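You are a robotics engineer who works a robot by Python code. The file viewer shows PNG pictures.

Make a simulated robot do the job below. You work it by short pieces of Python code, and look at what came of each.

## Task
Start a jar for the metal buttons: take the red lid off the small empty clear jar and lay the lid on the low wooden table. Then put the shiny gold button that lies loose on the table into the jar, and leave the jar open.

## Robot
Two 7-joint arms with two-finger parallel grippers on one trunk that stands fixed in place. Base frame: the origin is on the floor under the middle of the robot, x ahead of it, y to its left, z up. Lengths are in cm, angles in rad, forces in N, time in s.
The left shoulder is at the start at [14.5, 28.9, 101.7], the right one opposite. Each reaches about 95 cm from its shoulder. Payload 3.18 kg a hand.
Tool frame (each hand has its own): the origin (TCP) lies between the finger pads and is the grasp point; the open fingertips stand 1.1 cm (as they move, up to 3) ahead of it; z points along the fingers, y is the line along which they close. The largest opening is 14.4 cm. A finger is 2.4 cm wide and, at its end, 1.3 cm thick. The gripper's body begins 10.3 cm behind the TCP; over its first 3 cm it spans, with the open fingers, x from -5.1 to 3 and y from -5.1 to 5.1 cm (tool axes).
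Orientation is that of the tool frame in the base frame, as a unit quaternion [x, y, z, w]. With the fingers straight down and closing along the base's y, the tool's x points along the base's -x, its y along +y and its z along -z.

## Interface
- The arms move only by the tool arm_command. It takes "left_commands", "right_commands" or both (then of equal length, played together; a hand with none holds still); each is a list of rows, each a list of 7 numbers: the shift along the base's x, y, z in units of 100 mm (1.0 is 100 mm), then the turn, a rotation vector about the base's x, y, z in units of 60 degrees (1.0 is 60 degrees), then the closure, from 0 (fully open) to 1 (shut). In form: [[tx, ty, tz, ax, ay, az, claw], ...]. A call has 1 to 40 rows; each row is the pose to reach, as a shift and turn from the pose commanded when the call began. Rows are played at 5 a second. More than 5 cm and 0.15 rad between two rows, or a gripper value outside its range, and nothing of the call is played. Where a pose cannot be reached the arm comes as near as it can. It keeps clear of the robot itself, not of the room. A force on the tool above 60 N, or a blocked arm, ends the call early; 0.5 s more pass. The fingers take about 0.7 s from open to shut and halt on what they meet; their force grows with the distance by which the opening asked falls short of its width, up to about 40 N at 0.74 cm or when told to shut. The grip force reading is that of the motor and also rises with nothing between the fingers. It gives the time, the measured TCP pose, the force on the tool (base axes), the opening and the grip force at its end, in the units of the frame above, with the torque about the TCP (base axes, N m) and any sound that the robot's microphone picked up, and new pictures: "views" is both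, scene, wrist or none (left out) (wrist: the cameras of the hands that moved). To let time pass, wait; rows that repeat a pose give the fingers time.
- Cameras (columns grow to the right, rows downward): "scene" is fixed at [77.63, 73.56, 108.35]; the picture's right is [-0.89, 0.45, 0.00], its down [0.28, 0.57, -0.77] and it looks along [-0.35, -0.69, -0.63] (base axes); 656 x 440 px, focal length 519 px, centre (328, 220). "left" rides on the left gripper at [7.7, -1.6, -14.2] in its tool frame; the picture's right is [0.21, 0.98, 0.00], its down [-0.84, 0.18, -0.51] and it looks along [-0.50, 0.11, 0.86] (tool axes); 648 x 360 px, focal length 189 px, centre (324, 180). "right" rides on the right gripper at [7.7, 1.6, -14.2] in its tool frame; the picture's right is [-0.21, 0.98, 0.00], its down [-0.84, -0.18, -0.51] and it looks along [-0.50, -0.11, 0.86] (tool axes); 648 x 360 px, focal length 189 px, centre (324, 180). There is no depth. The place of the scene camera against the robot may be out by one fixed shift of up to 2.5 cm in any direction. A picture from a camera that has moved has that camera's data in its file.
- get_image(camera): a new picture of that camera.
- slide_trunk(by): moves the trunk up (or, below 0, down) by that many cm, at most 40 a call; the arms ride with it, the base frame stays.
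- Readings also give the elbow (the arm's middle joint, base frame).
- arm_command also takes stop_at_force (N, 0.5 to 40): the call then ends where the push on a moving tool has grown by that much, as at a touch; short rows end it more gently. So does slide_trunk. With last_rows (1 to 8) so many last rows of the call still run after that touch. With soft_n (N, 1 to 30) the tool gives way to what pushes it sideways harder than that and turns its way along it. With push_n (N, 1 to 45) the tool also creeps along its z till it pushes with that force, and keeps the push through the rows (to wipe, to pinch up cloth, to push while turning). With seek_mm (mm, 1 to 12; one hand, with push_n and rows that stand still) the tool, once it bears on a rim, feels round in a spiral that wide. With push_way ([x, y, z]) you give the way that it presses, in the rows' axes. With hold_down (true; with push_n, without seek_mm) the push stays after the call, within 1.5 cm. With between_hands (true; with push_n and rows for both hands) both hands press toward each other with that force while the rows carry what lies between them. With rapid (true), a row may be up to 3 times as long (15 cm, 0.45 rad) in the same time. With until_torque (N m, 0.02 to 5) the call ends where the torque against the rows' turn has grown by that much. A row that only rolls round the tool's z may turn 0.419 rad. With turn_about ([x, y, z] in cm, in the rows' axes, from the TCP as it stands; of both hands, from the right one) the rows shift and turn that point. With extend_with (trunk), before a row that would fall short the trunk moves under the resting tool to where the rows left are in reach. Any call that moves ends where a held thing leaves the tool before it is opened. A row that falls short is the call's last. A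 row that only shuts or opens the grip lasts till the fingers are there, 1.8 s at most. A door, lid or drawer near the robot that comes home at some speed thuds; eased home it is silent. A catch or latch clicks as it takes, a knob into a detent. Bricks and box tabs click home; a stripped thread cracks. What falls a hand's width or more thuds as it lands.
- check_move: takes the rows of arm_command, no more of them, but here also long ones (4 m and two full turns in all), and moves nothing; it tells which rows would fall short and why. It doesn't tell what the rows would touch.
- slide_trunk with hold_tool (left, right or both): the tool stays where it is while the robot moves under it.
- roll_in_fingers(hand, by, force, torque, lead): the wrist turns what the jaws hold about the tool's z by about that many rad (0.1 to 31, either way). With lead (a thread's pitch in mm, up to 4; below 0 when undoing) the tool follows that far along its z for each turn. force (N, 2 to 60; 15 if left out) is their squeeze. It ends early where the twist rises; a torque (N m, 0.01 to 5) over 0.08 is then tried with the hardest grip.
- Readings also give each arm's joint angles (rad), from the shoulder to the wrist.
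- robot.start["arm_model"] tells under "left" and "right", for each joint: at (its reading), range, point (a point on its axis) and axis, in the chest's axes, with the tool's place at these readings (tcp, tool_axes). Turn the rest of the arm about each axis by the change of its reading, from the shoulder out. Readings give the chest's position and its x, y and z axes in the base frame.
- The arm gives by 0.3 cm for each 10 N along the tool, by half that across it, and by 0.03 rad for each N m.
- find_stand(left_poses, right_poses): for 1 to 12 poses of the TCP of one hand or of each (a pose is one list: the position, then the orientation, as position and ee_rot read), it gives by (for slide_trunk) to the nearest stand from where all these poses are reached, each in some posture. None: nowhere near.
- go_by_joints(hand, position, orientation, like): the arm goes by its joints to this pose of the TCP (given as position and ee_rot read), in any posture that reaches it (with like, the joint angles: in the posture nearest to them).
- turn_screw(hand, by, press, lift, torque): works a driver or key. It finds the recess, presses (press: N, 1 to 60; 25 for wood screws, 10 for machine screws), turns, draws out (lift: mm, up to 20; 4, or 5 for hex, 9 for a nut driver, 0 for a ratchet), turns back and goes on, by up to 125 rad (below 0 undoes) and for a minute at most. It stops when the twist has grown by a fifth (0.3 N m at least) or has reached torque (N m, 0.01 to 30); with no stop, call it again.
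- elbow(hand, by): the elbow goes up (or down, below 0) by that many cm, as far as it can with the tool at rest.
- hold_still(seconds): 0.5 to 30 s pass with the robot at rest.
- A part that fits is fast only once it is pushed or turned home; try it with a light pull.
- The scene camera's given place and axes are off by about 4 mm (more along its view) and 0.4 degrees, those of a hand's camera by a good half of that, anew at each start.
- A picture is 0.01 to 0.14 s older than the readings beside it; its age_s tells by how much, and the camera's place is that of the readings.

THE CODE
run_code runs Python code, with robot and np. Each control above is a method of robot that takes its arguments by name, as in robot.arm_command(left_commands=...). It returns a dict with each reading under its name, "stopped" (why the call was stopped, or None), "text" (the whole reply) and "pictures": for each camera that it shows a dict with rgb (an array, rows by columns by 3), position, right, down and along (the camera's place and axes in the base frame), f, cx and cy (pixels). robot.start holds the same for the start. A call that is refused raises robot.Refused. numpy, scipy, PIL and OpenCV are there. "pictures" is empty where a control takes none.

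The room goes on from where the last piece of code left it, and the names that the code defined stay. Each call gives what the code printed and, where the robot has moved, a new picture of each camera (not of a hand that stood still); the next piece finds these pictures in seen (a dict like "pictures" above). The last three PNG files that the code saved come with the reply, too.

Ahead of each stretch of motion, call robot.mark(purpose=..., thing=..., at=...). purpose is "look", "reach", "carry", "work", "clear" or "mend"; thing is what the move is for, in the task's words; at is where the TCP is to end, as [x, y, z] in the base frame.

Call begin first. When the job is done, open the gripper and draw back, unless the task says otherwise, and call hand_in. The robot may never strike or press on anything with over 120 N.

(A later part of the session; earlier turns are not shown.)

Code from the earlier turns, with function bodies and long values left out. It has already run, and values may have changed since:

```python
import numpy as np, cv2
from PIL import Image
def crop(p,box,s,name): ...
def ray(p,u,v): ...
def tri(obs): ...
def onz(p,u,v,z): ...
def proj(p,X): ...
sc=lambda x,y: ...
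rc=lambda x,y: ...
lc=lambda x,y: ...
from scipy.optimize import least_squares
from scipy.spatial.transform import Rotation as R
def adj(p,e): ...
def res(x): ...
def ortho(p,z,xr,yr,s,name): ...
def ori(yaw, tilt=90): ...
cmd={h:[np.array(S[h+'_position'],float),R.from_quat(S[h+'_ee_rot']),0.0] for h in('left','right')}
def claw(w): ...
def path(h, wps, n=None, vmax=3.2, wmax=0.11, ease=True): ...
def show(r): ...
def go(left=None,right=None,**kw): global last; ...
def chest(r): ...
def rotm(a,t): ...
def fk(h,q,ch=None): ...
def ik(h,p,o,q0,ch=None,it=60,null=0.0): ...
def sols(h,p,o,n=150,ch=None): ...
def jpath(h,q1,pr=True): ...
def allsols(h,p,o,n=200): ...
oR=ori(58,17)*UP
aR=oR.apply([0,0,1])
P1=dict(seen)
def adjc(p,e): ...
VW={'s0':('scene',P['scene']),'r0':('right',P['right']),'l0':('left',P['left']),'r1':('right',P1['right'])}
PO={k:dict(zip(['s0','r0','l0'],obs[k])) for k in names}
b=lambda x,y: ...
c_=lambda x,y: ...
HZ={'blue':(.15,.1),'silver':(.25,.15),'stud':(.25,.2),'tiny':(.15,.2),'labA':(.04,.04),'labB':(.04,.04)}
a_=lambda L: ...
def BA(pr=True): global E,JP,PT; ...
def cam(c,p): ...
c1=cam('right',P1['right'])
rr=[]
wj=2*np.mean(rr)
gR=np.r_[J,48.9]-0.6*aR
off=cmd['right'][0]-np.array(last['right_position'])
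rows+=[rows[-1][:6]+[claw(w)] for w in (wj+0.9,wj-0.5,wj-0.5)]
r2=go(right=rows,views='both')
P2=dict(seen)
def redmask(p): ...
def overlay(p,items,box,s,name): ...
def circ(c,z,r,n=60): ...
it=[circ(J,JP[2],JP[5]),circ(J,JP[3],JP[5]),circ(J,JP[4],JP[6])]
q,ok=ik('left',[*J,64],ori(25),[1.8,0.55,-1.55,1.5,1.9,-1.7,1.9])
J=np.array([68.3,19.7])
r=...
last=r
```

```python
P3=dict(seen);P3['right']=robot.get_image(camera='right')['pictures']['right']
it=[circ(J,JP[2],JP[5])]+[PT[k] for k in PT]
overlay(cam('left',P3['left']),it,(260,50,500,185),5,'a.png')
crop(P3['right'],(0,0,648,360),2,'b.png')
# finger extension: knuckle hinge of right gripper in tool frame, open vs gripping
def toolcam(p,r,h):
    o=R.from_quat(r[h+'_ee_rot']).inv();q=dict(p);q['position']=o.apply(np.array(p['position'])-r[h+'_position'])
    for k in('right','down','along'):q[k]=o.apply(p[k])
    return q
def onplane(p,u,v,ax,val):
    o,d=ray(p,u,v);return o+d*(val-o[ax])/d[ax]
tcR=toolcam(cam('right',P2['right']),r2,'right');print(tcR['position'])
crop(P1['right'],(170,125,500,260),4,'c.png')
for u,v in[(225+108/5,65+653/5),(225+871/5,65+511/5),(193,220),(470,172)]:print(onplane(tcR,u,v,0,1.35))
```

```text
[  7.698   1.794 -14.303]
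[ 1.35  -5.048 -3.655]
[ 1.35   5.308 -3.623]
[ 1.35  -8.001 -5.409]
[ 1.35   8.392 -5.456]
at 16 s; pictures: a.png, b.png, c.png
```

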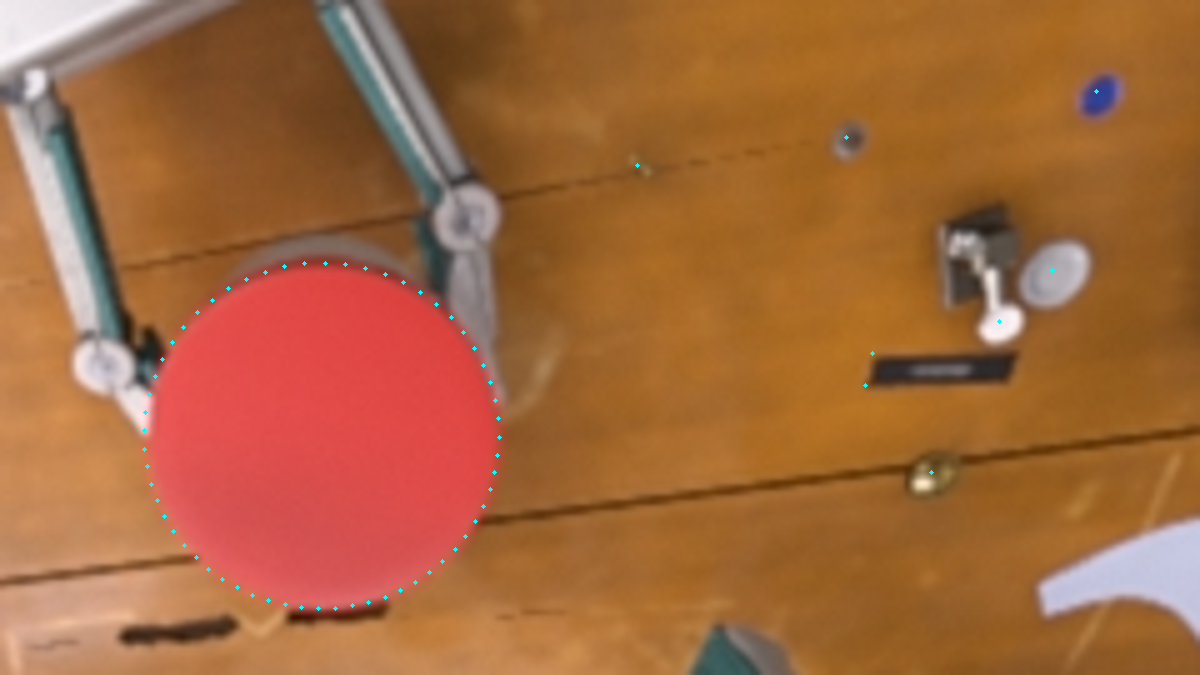

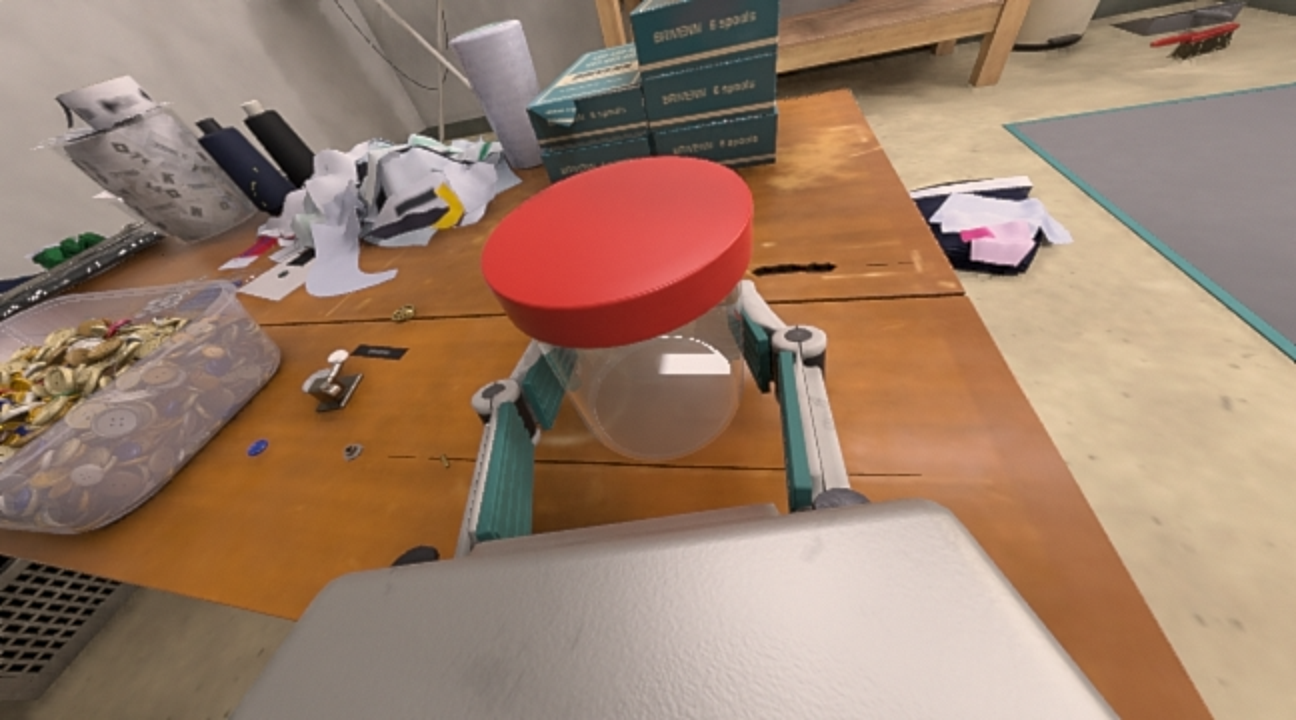

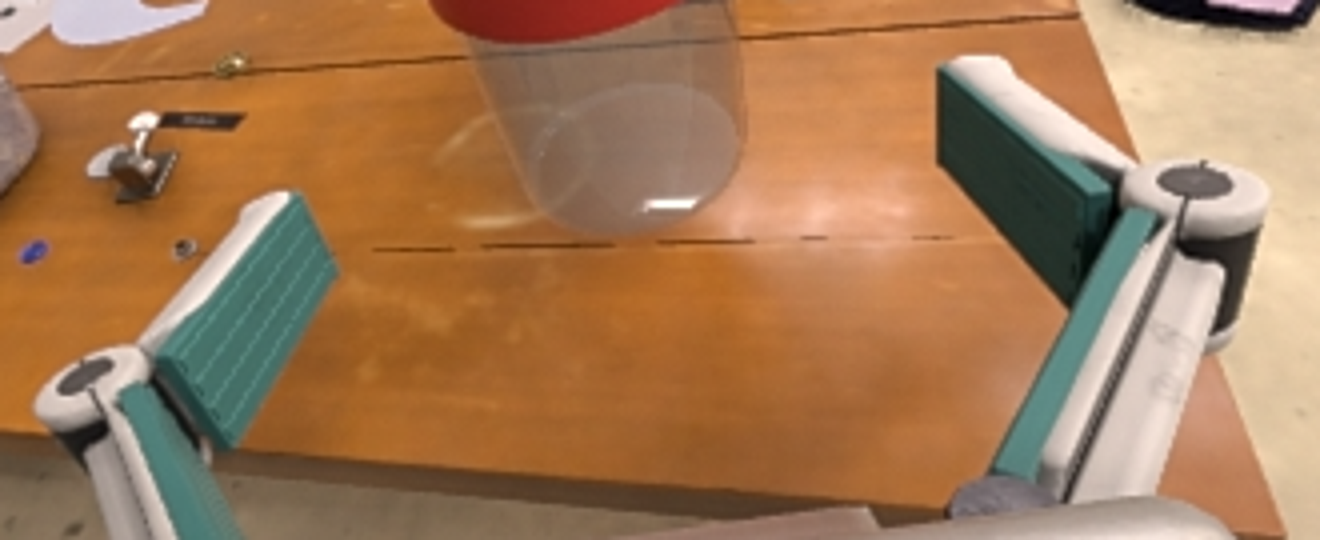

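```python
gL=np.array([68.3,19.8,56.2])
rows=path('left',[(gL,ori(25),claw(10.4))],n=7)
rows+=[rows[-1][:6]+[claw(w)] for w in (9.4,8.3)]
g0=cmd['right'][2]
rr=[[0,0,0,0,0,0,g0 if i<3 else claw(7.25)] for i in range(len(rows))]
chk=robot.check_move(left_commands=rows,right_commands=rr);print(chk['text'])
if 'every row' in chk['text']:
    robot.mark(purpose='reach',thing='red lid',at=[float(v) for v in gL])
    r4=go(left=rows,right=rr,views='both')
    crop(r4['pictures']['scene'],(150,190,290,345),7,'a.png')
    crop(r4['pictures']['right'],(180,0,450,245),4,'b.png')
```

```text
every row is in reach
stopped: None
t: 18.3
left_position: [68.16, 19.76, 56.41]
left_ee_rot: [-0.216, 0.976, 0.001, 0.001]
left_wrist_force: [0.8, -1.2, 0.0]
left_mean force: [0.3, -0.45, 0.27]
left_wrist_torque: [-0.03, 0.0, 0.01]
left_gripper_width: 9.05
left_finger_force: 39.3
left_joint angles: [1.688, 0.501, -1.562, 1.377, 1.758, -1.607, 1.822]
left_elbow: [45.41, 43.29, 89.94]
right_position: [67.64, 19.26, 48.85]
right_ee_rot: [0.702, 0.39, 0.521, -0.287]
right_wrist_force: [-0.6, -0.9, -0.1]
right_mean force: [0.19, 0.25, -0.03]
right_wrist_torque: [0.0, 0.0, -0.01]
right_gripper_width: 7.92
right_finger_force: 29.3
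right_joint angles: [1.042, -0.08, -1.148, 0.801, -0.452, 0.187, -2.314]
right_elbow: [34.81, -22.99, 71.64]
left joints allow a turn about the tool's z of: [4.712, -1.222]
right joints allow a turn about the tool's z of: [6.283, 0.0]
trunk travel left (down, up): [-10.6, 26.4]
chest position: [12.75, -0.05, 102.63]
chest axes: [[0.8854, 0.0, -0.4649], [0.0, 1.0, 0.0], [0.4649, 0.0, 0.8854]]
at 18 s; pictures: scene, left, a.png, b.png
```

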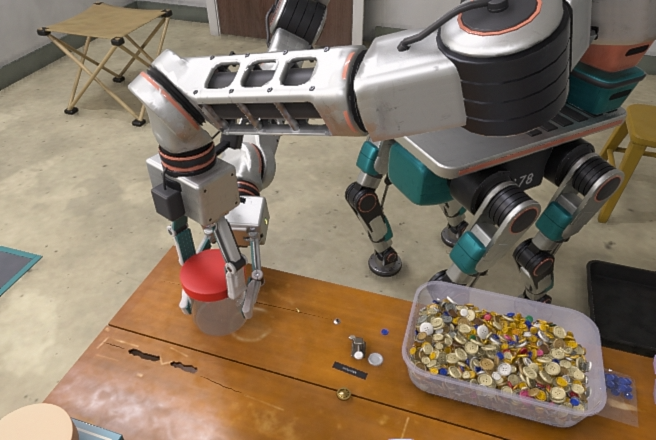

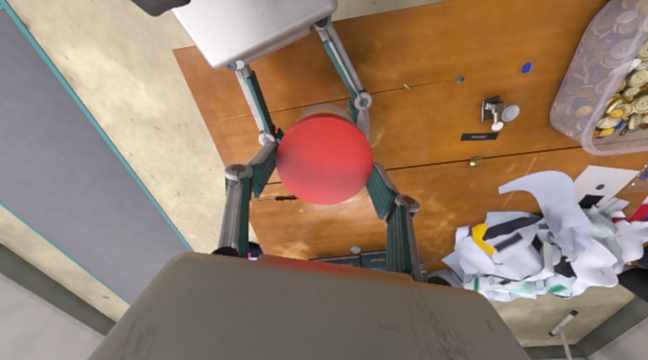

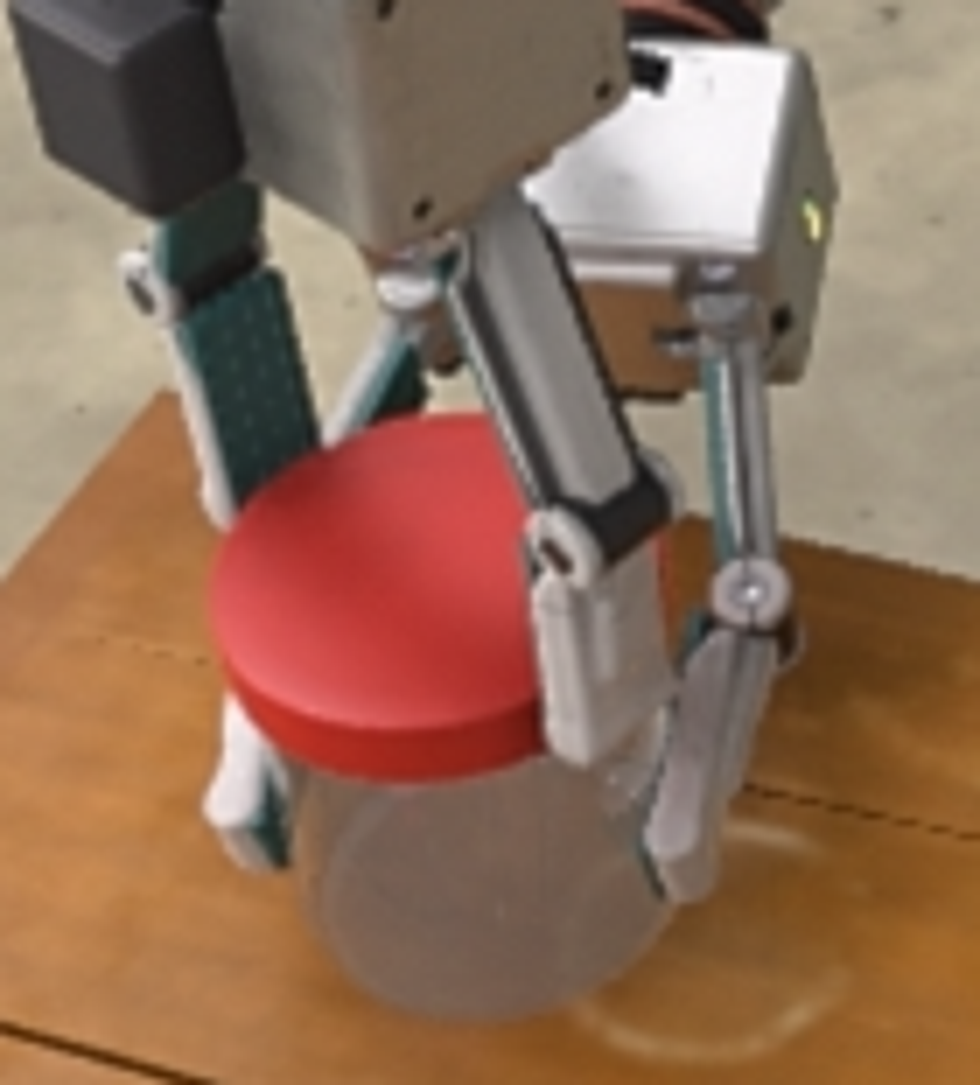

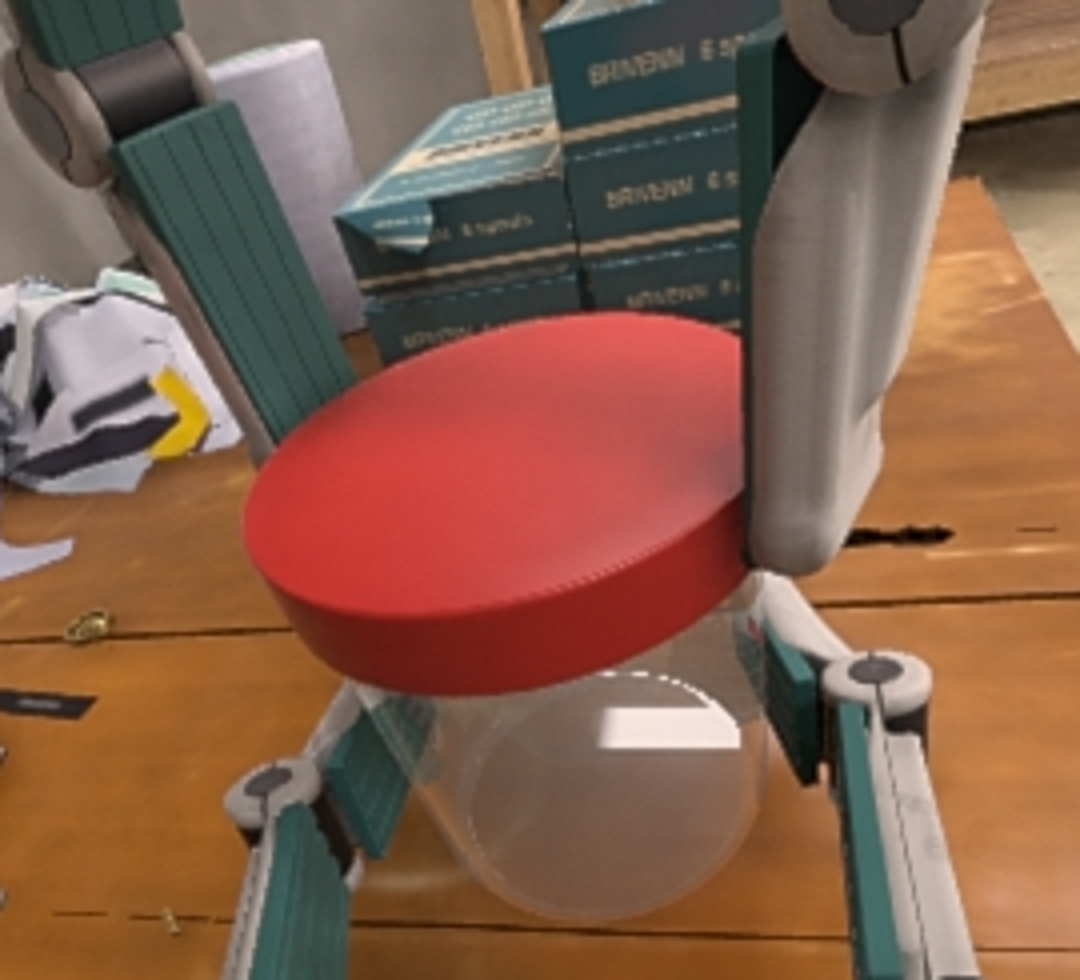

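```python
gl=cmd['left'][2]
zs=[.2,.45,.7,.95,1.2,1.5,1.85,2.3,2.8,3.3]
rows=[[0,0,z/10,0,0,0,gl] for z in zs]
base_l=[cmd['left'][0].copy(),cmd['left'][1]]
robot.mark(purpose='work',thing='red lid',at=[68.3,19.8,59.5])
r5=go(left=rows,stop_at_force=18,views='both')
pr=robot.get_image(camera='right')['pictures']['right']
crop(r5['pictures']['scene'],(150,190,290,345),6,'a.png')
crop(pr,(180,0,450,245),4,'b.png')
```

```text
stopped: None
t: 20.8
left_position: [68.23, 19.76, 59.54]
left_ee_rot: [-0.216, 0.976, 0.001, 0.001]
left_wrist_force: [-0.8, -0.1, 0.3]
left_wrist_torque: [-0.03, -0.03, -0.04]
left_gripper_width: 9.05
left_finger_force: 39.3
left_joint angles: [1.737, 0.52, -1.557, 1.426, 1.815, -1.665, 1.864]
left_elbow: [45.99, 44.07, 91.48]
right_position: [67.66, 19.23, 48.85]
right_ee_rot: [0.703, 0.39, 0.521, -0.288]
right_wrist_force: [0.2, -0.5, 0.4]
right_wrist_torque: [0.0, 0.02, 0.01]
right_gripper_width: 7.92
right_finger_force: 29.2
right_joint angles: [1.042, -0.08, -1.15, 0.801, -0.452, 0.187, -2.313]
right_elbow: [34.81, -22.99, 71.64]
left joints allow a turn about the tool's z of: [4.887, -1.222]
trunk travel left (down, up): [-10.6, 26.4]
chest position: [12.75, -0.05, 102.63]
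chest axes: [[0.8854, 0.0, -0.4648], [0.0, 1.0, 0.0], [0.4648, 0.0, 0.8854]]
heard: pop
at 21 s; pictures: scene, left, a.png, b.png
```

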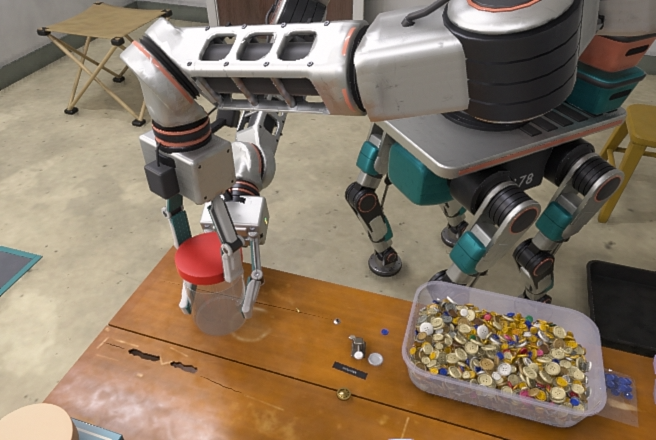

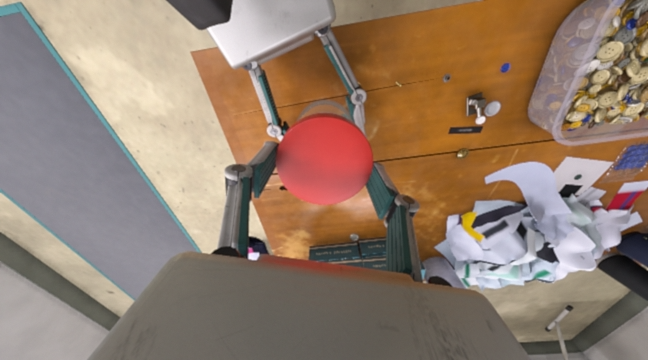

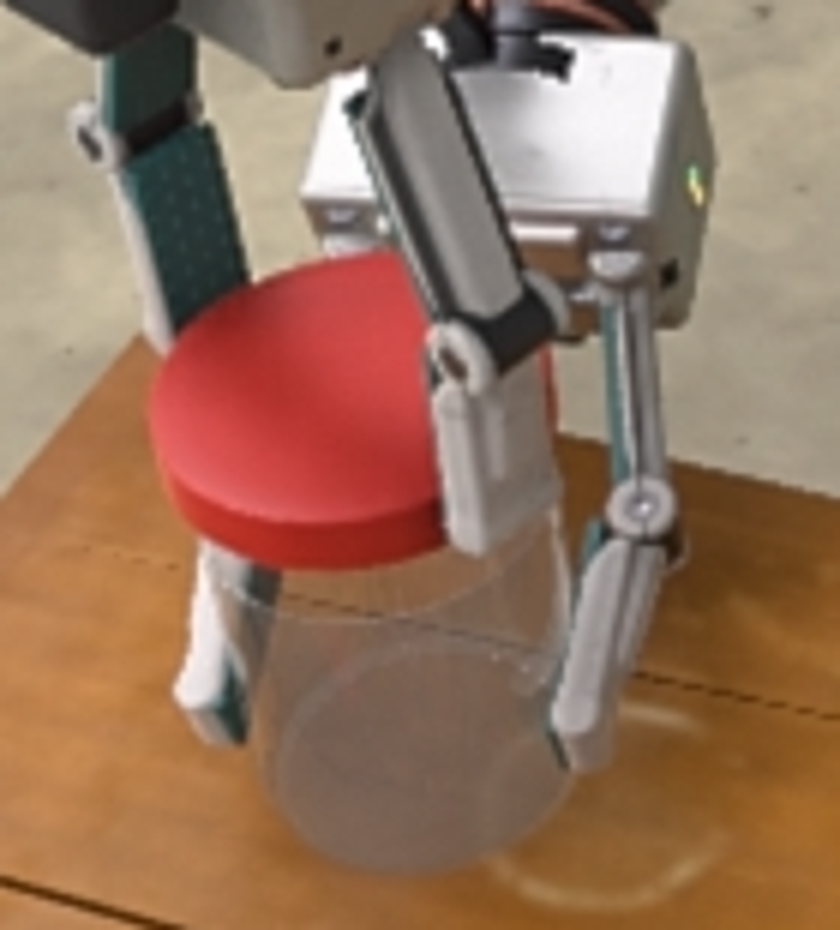

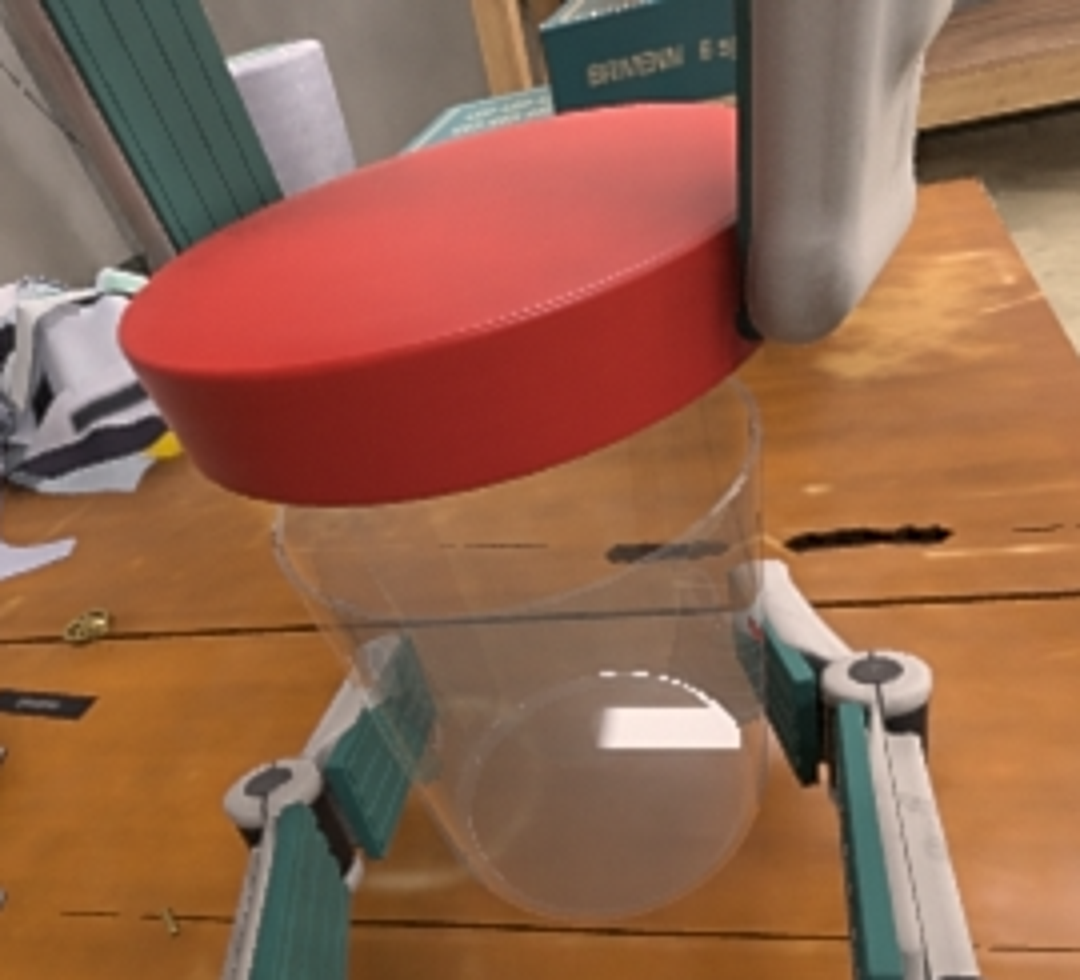

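```python
LP=np.array([69.0,35.5])
rows=path('left',[([68.6,28,60.0],ori(35),gl),([68.95,34.6,55],ori(44),gl),([*LP,48.8],ori(45),gl)],vmax=3.0)
for w in rows: print((cmd['left'][0]+np.array(w[:3])*10).round(1))
chk=robot.check_move(left_commands=rows);print(chk['text'])
if 'every row' in chk['text']:
    robot.mark(purpose='carry',thing='red lid',at=[69.0,35.5,47.9])
    r6=go(left=rows,views='both')
    if not r6['stopped']:
        rows=[[0,0,-z/10,0,0,0,gl] for z in (.25,.5,.7,.85,1.0,1.15,1.3,1.45)]
        r7=go(left=rows,stop_at_force=3,views='both')
        pr=robot.get_image(camera='right')['pictures']['right']
        crop(r7['pictures']['scene'],(160,280,400,440),4,'a.png')
        crop(pr,(150,0,420,200),4,'b.png')
```

```text
[68.3 20.4 59.6]
[68.4 22.2 59.8]
[68.5 24.8 60. ]
[68.6 27.3 60. ]
[68.7 29.7 59.6]
[68.8 32.3 58. ]
[68.9 34.2 55.9]
[69.  34.9 53.7]
[69.  35.4 51.2]
[69.  35.5 49.4]
[69.  35.5 48.8]
every row is in reach
stopped: None
t: 23.5
left_position: [68.91, 35.65, 48.85]
left_ee_rot: [-0.381, 0.924, 0.002, 0.001]
left_wrist_force: [0.2, 0.4, -0.4]
left_wrist_torque: [-0.02, 0.0, -0.06]
left_gripper_width: 9.05
left_finger_force: 39.4
left_joint angles: [1.562, 0.681, -1.532, 1.196, 1.695, -1.4, 1.745]
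left_elbow: [41.18, 49.28, 87.6]
right_position: [67.68, 19.22, 48.85]
right_ee_rot: [0.703, 0.391, 0.521, -0.287]
right_wrist_force: [-0.4, 0.2, -0.2]
right_wrist_torque: [0.03, 0.0, -0.03]
right_gripper_width: 7.92
right_finger_force: 28.8
right_joint angles: [1.044, -0.079, -1.152, 0.806, -0.452, 0.183, -2.311]
right_elbow: [34.78, -23.28, 71.49]
left joints allow a turn about the tool's z of: [4.712, -1.222]
trunk travel left (down, up): [-10.6, 26.4]
chest position: [12.78, -0.05, 102.6]
chest axes: [[0.8847, 0.0, -0.4661], [0.0, 1.0, 0.0], [0.4661, 0.0, 0.8847]]
stopped: stopped in row 7 (left hand): the force on the tool changed by as much as was asked; the commanded pose now lies on the row's line, as far along as the tool got
t: 25.3
left_position: [69.01, 35.46, 47.97]
left_ee_rot: [-0.382, 0.924, 0.001, 0.002]
left_wrist_force: [0.0, -0.4, 1.5]
left_wrist_torque: [-0.05, -0.02, -0.02]
left_gripper_width: 9.05
left_finger_force: 39.4
left_joint angles: [1.55, 0.667, -1.527, 1.169, 1.688, -1.384, 1.726]
left_elbow: [41.23, 48.87, 87.02]
right_position: [67.62, 19.25, 48.85]
right_ee_rot: [0.703, 0.39, 0.521, -0.288]
right_wrist_force: [-0.7, 0.2, 0.6]
right_wrist_torque: [0.0, -0.01, -0.01]
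right_gripper_width: 7.92
right_finger_force: 29.4
right_joint angles: [1.044, -0.079, -1.152, 0.806, -0.452, 0.183, -2.311]
right_elbow: [34.78, -23.21, 71.72]
left joints allow a turn about the tool's z of: [4.712, -1.222]
trunk travel left (down, up): [-10.5, 26.4]
chest position: [12.77, -0.06, 102.59]
chest axes: [[0.8847, 0.0, -0.4662], [0.0, 1.0, 0.0001], [0.4662, -0.0001, 0.8847]]
stopped in row 7 (left hand): the force on the tool changed by as much as was asked; the commanded pose now lies on the row's line, as far along as the tool got
at 25 s; pictures: scene, left, a.png, b.png
```

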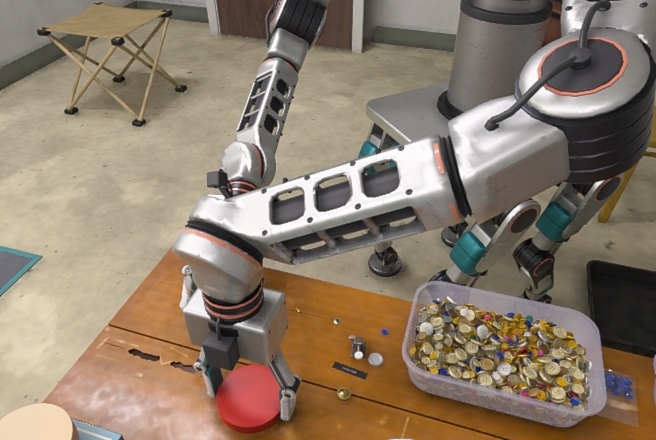

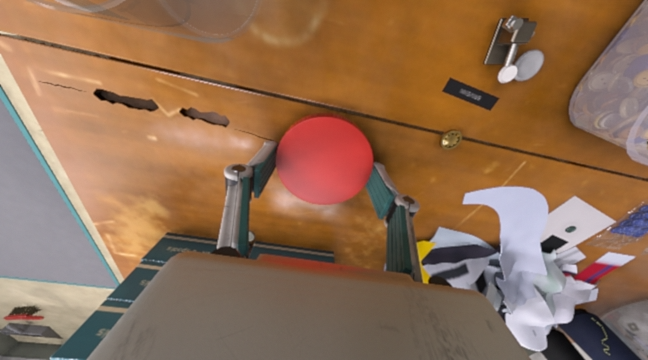

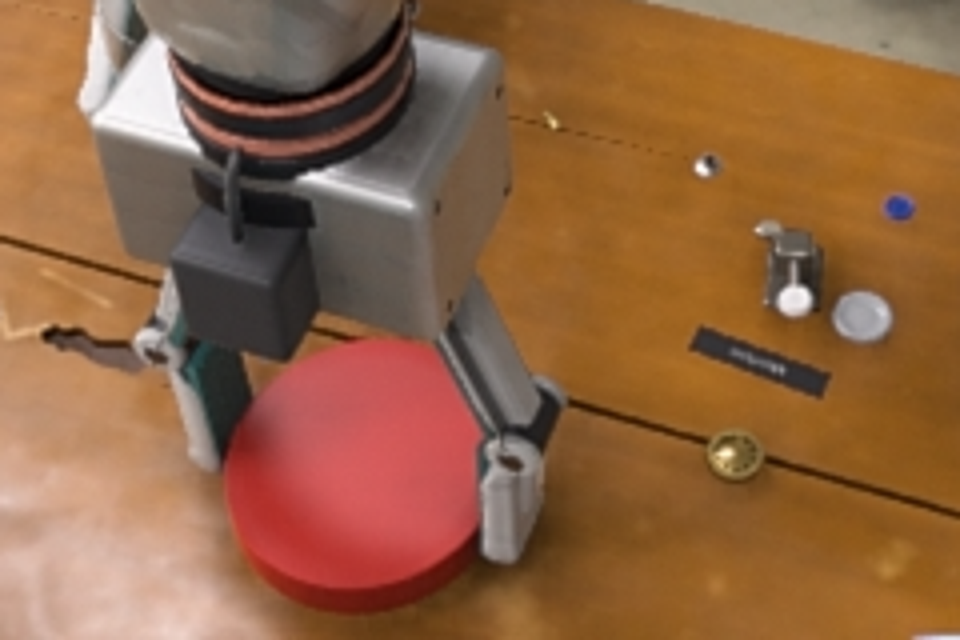

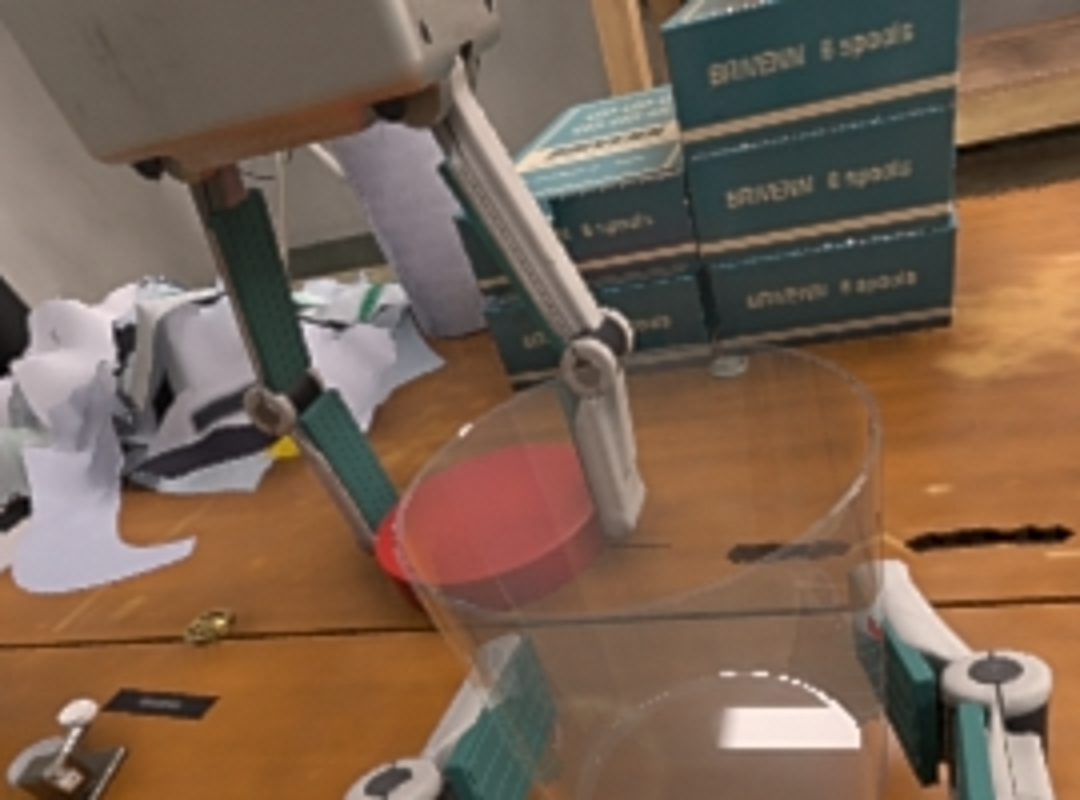

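```python
P7=dict(seen);P7['right']=pr
crop(P7['left'],(425,65,515,160),11,'a.png')
crop(pr,(170,140,220,190),18,'b.png')
crop(P3['left'],(335,210,370,240),20,'c.png')
```

```text
at 25 s; pictures: a.png, b.png, c.png
```

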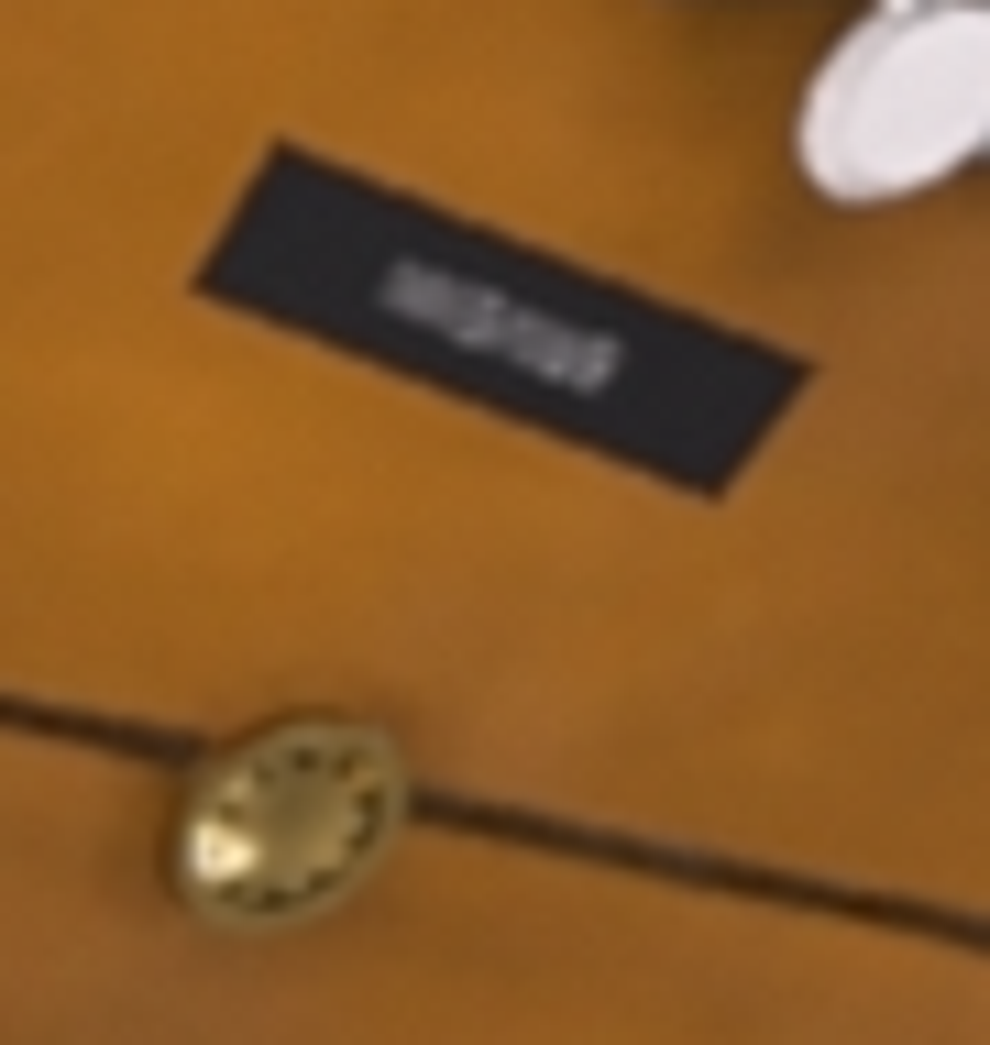

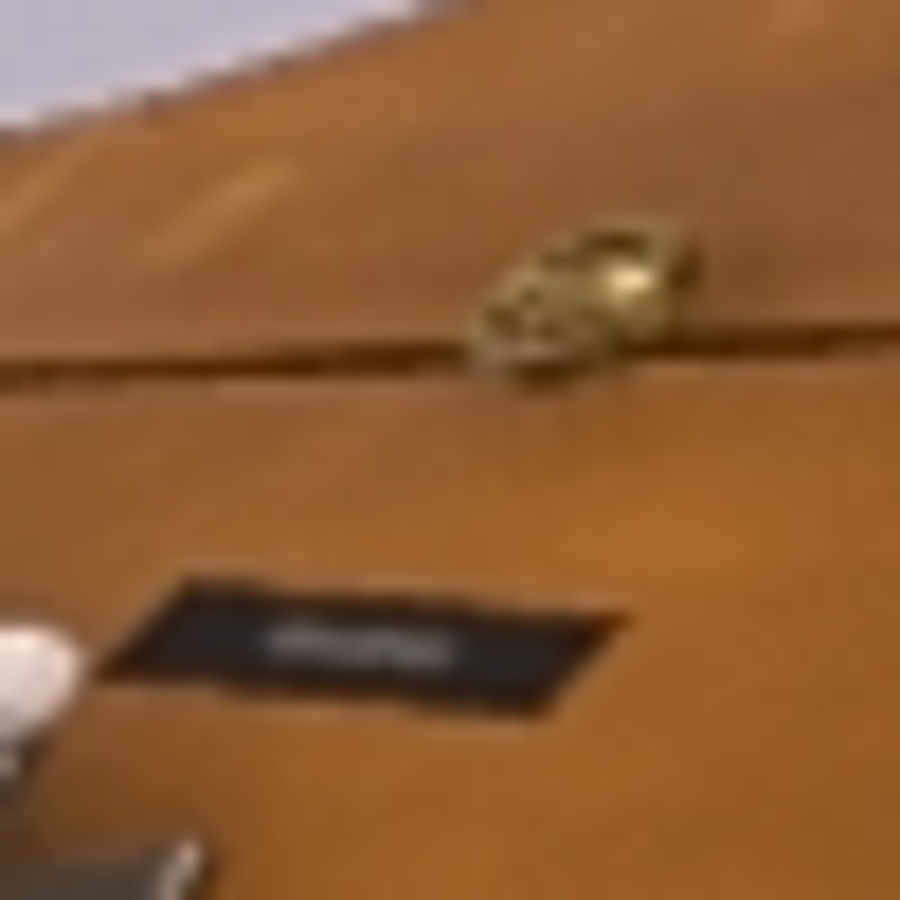

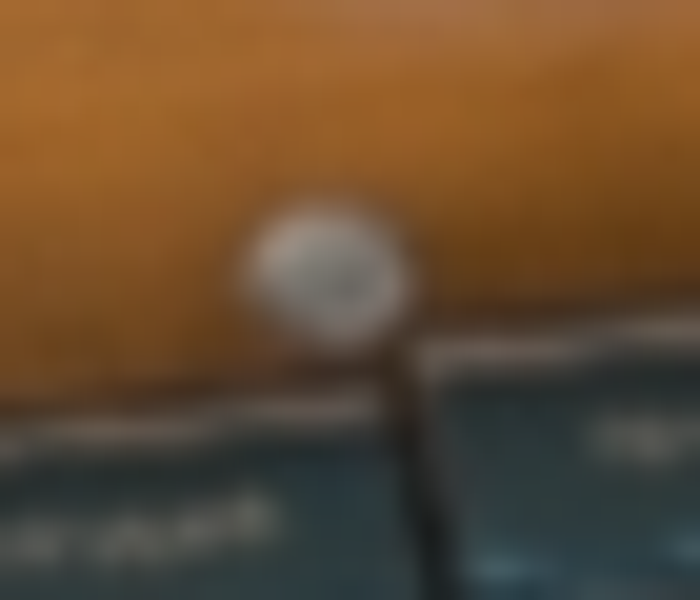

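```python
VW['l7']=('left',P7['left']);VW['r7']=('right',pr);VW['l3']=('left',P3['left'])
l7=lambda x,y:(425+x/11,65+y/11);r7_=lambda x,y:(170+x/18,140+y/18);l3=lambda x,y:(260+x/5,50+y/5)
PO['gold'].update(l7=l7(294,825),r7=r7_(585,300),l3=l3(932,475))
PO['labA'].update(l7=l7(188,290),r7=r7_(635,615),l3=l3(868,386));PO['labB'].update(l7=l7(277,135),r7=r7_(545,720),l3=l3(876,356))
PO['labC']=dict(l7=l7(822,366),r7=r7_(88,680),l3=l3(1019,353),s0=c_(780,736));PO['labD']=dict(l7=l7(718,503),r7=r7_(188,577),l3=l3(1009,382),s0=c_(755,799))
HZ['labC']=HZ['labD']=HZ['labA']
PO['blue']['l3']=l3(1100,96);PO['silver']['l3']=l3(1056,274);PO['stud']['l3']=l3(849,140);PO['white']['l3']=l3(1001,324)
BA()
c7=cam('left',P7['left']);B=PT['gold']
edge=np.array([onz(c7,*l7(x,y),B[2]) for x,y in[(175,860),(205,775),(270,728),(345,716),(402,750),(408,810),(365,880),(300,922),(235,932),(190,905)]])
s=least_squares(lambda a:np.hypot(*(edge[:,:2]-a[:2]).T)-a[2],[58,40,1]);print(s.x,s.fun)
print(onz(c7,*PO['gold']['l7'],B[2]),onz(cam('left',P3['left']),*PO['gold']['l3'],B[2]))
# fingertip corners in the left tool frame
tcL=toolcam(c7,r7,'left');print(tcL['position'])
it=[np.array([[sx*1.15,sy*4.525,2.75] for sx in(-1,1) for sy in(-1,1)])]
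overlay(tcL,it,(210,105,440,235),5,'a.png')
it=[np.array([[sx*1.15,sy*7.21,1.1] for sx in(-1,1) for sy in(-1,1)])]
tc0=dict(tcL);tc0['rgb']=P3['left']['rgb'];overlay(tc0,it,(150,125,480,255),4,'b.png')
```

```text
34.18042820632087
198
[[-0.449 -0.    -1.588  0.001 -0.002 -0.006]
 [ 0.095 -0.029 -0.121 -0.007  0.001  0.003]
 [-0.087 -0.189 -0.026 -0.002  0.    -0.001]]
[68.101 19.812 54.88  53.33  44.891  4.54   3.836]
[0.069 0.064 0.083 0.091 0.106 0.02  0.054]
gold [57.943 39.994 45.18 ]
blue [47.702 33.673 45.13 ]
silver [51.383 37.204 45.2  ]
stud [53.023 28.622 45.111]
tiny [57.466 24.041 45.08 ]
white [53.731 36.329 46.526]
labA [57.397 35.49  44.92 ]
labB [56.57  34.798 44.921]
labC [53.453 38.669 44.921]
labD [54.281 39.343 44.913]
[57.926 40.021  0.949] [-0.018  0.019 -0.001 -0.01   0.005  0.004 -0.009 -0.003  0.02  -0.006]
[57.9   40.033 45.18 ] [57.977 39.936 45.18 ]
[  7.775  -1.746 -14.201]
at 25 s; pictures: a.png, b.png
```

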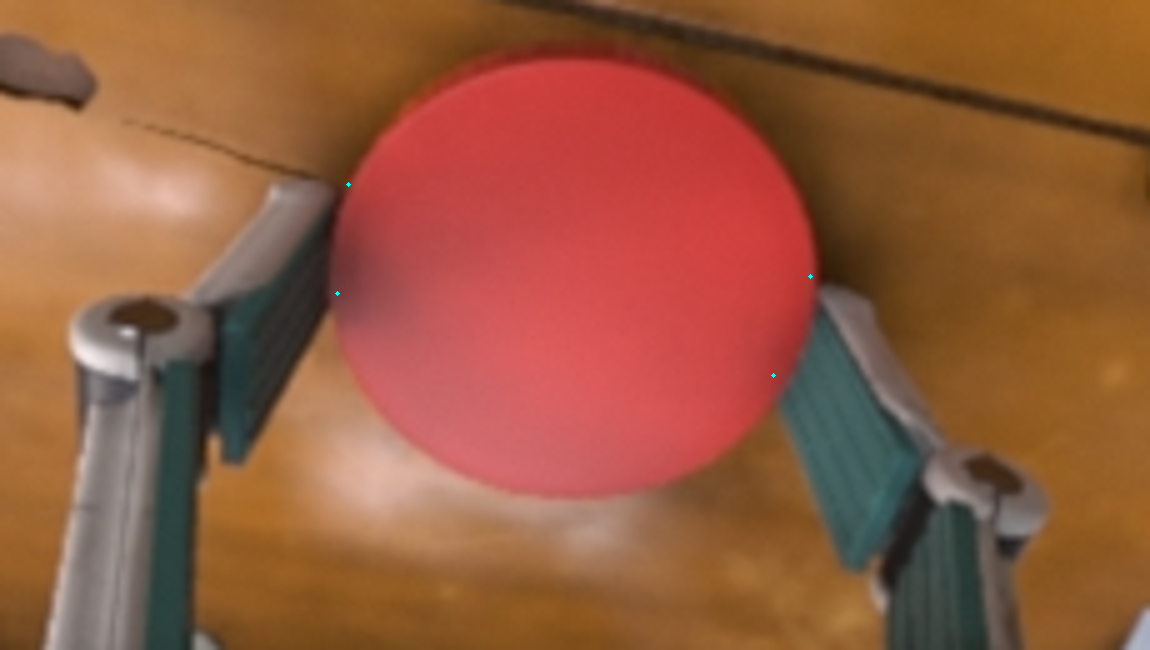

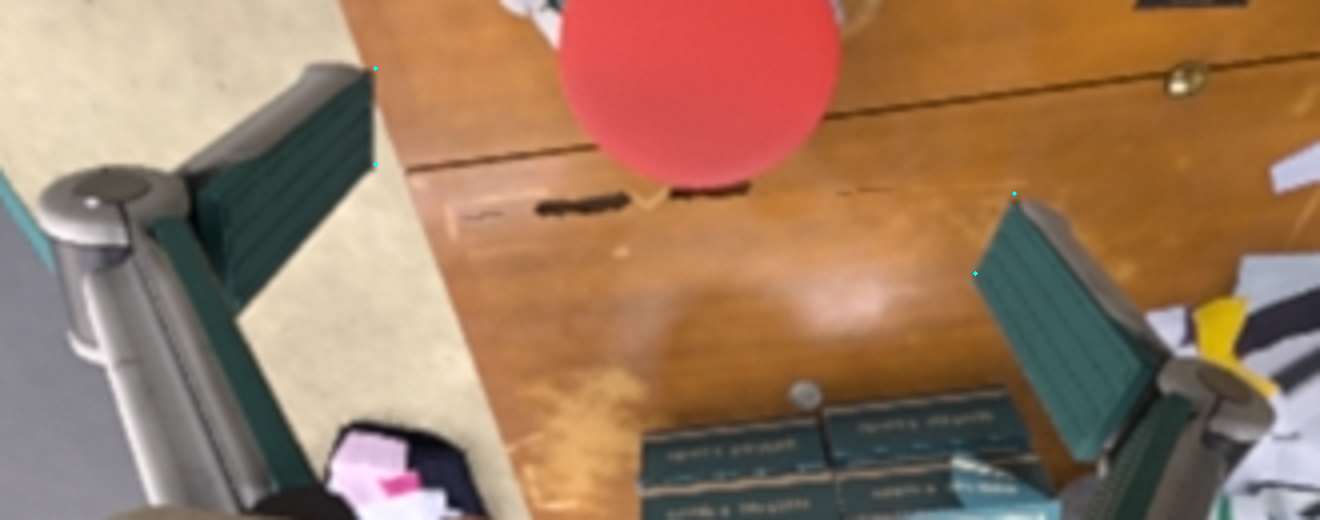

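```python
BP=np.array([57.94,40.0])
go_=claw(10.6)
rows=[[0,0,0,0,0,0,go_],[0,0,0.04,0,0,0,go_],[0,0,0.15,0,0,0,go_],[0,0,0.27,0,0,0,go_]]
robot.mark(purpose='clear',thing='red lid',at=[69.0,35.5,50.7])
r8=go(left=rows)
if not r8['stopped'] and r8['left_gripper_width']>10:
    rows=path('left',[([64.5,37.3,52.3],ori(45),claw(6.5)),([59.3,39.45,51.3],ori(45),claw(3.2)),([*BP,49.0],ori(45),claw(2.8))],vmax=2.4)
    chk=robot.check_move(left_commands=rows);print(len(rows),chk['text'])
    if 'every row' in chk['text']:
        robot.mark(purpose='reach',thing='shiny gold button',at=[57.94,40.0,47.8])
        r9=go(left=rows,views='both')
        pr=robot.get_image(camera='right')['pictures']['right']
        crop(r9['pictures']['left'],(270,115,390,215),9,'a.png')
        crop(pr,(140,90,280,200),8,'b.png')
        crop(r9['pictures']['scene'],(290,320,400,420),9,'c.png')
```

```text
stopped: None
t: 26.8
left_position: [69.04, 35.54, 50.73]
left_ee_rot: [-0.382, 0.924, 0.001, 0.002]
left_wrist_force: [0.7, -0.3, 0.8]
left_wrist_torque: [0.04, 0.01, 0.0]
left_gripper_width: 10.64
left_finger_force: 0.0
left_joint angles: [1.585, 0.7, -1.522, 1.237, 1.714, -1.44, 1.775]
left_elbow: [41.18, 49.92, 88.53]
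right_position: [67.66, 19.23, 48.85]
right_ee_rot: [0.703, 0.39, 0.521, -0.288]
right_wrist_force: [0.3, 0.2, 0.0]
right_wrist_torque: [-0.03, -0.01, 0.0]
right_gripper_width: 7.92
right_finger_force: 28.9
right_joint angles: [1.044, -0.079, -1.15, 0.805, -0.452, 0.185, -2.311]
right_elbow: [34.92, -23.18, 71.94]
left joints allow a turn about the tool's z of: [4.712, -1.222]
trunk travel left (down, up): [-10.5, 26.4]
chest position: [12.78, -0.05, 102.6]
chest axes: [[0.8848, 0.0, -0.466], [0.0, 1.0, 0.0], [0.466, 0.0, 0.8848]]
9 every row is in reach
stopped: None
t: 29.1
left_position: [57.88, 39.94, 48.93]
left_ee_rot: [-0.385, 0.923, -0.003, -0.002]
left_wrist_force: [0.8, 0.4, 0.1]
left_wrist_torque: [-0.01, -0.02, 0.03]
left_gripper_width: 2.79
left_finger_force: 0.0
left_joint angles: [1.464, 0.99, -1.539, 1.628, 1.578, -1.337, 1.881]
left_elbow: [33.55, 57.77, 89.05]
right_position: [67.66, 19.24, 48.85]
right_ee_rot: [0.703, 0.391, 0.521, -0.287]
right_wrist_force: [0.1, 0.6, -0.1]
right_wrist_torque: [0.01, 0.01, 0.02]
right_gripper_width: 7.92
right_finger_force: 29.1
right_joint angles: [1.044, -0.079, -1.152, 0.806, -0.452, 0.183, -2.311]
right_elbow: [34.92, -23.18, 71.94]
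left joints allow a turn about the tool's z of: [4.887, -1.047]
trunk travel left (down, up): [-10.5, 26.4]
chest position: [12.78, -0.05, 102.59]
chest axes: [[0.8847, 0.0, -0.4662], [0.0, 1.0, 0.0], [0.4662, 0.0, 0.8847]]
at 29 s; pictures: scene, left, a.png, b.png, c.png
```

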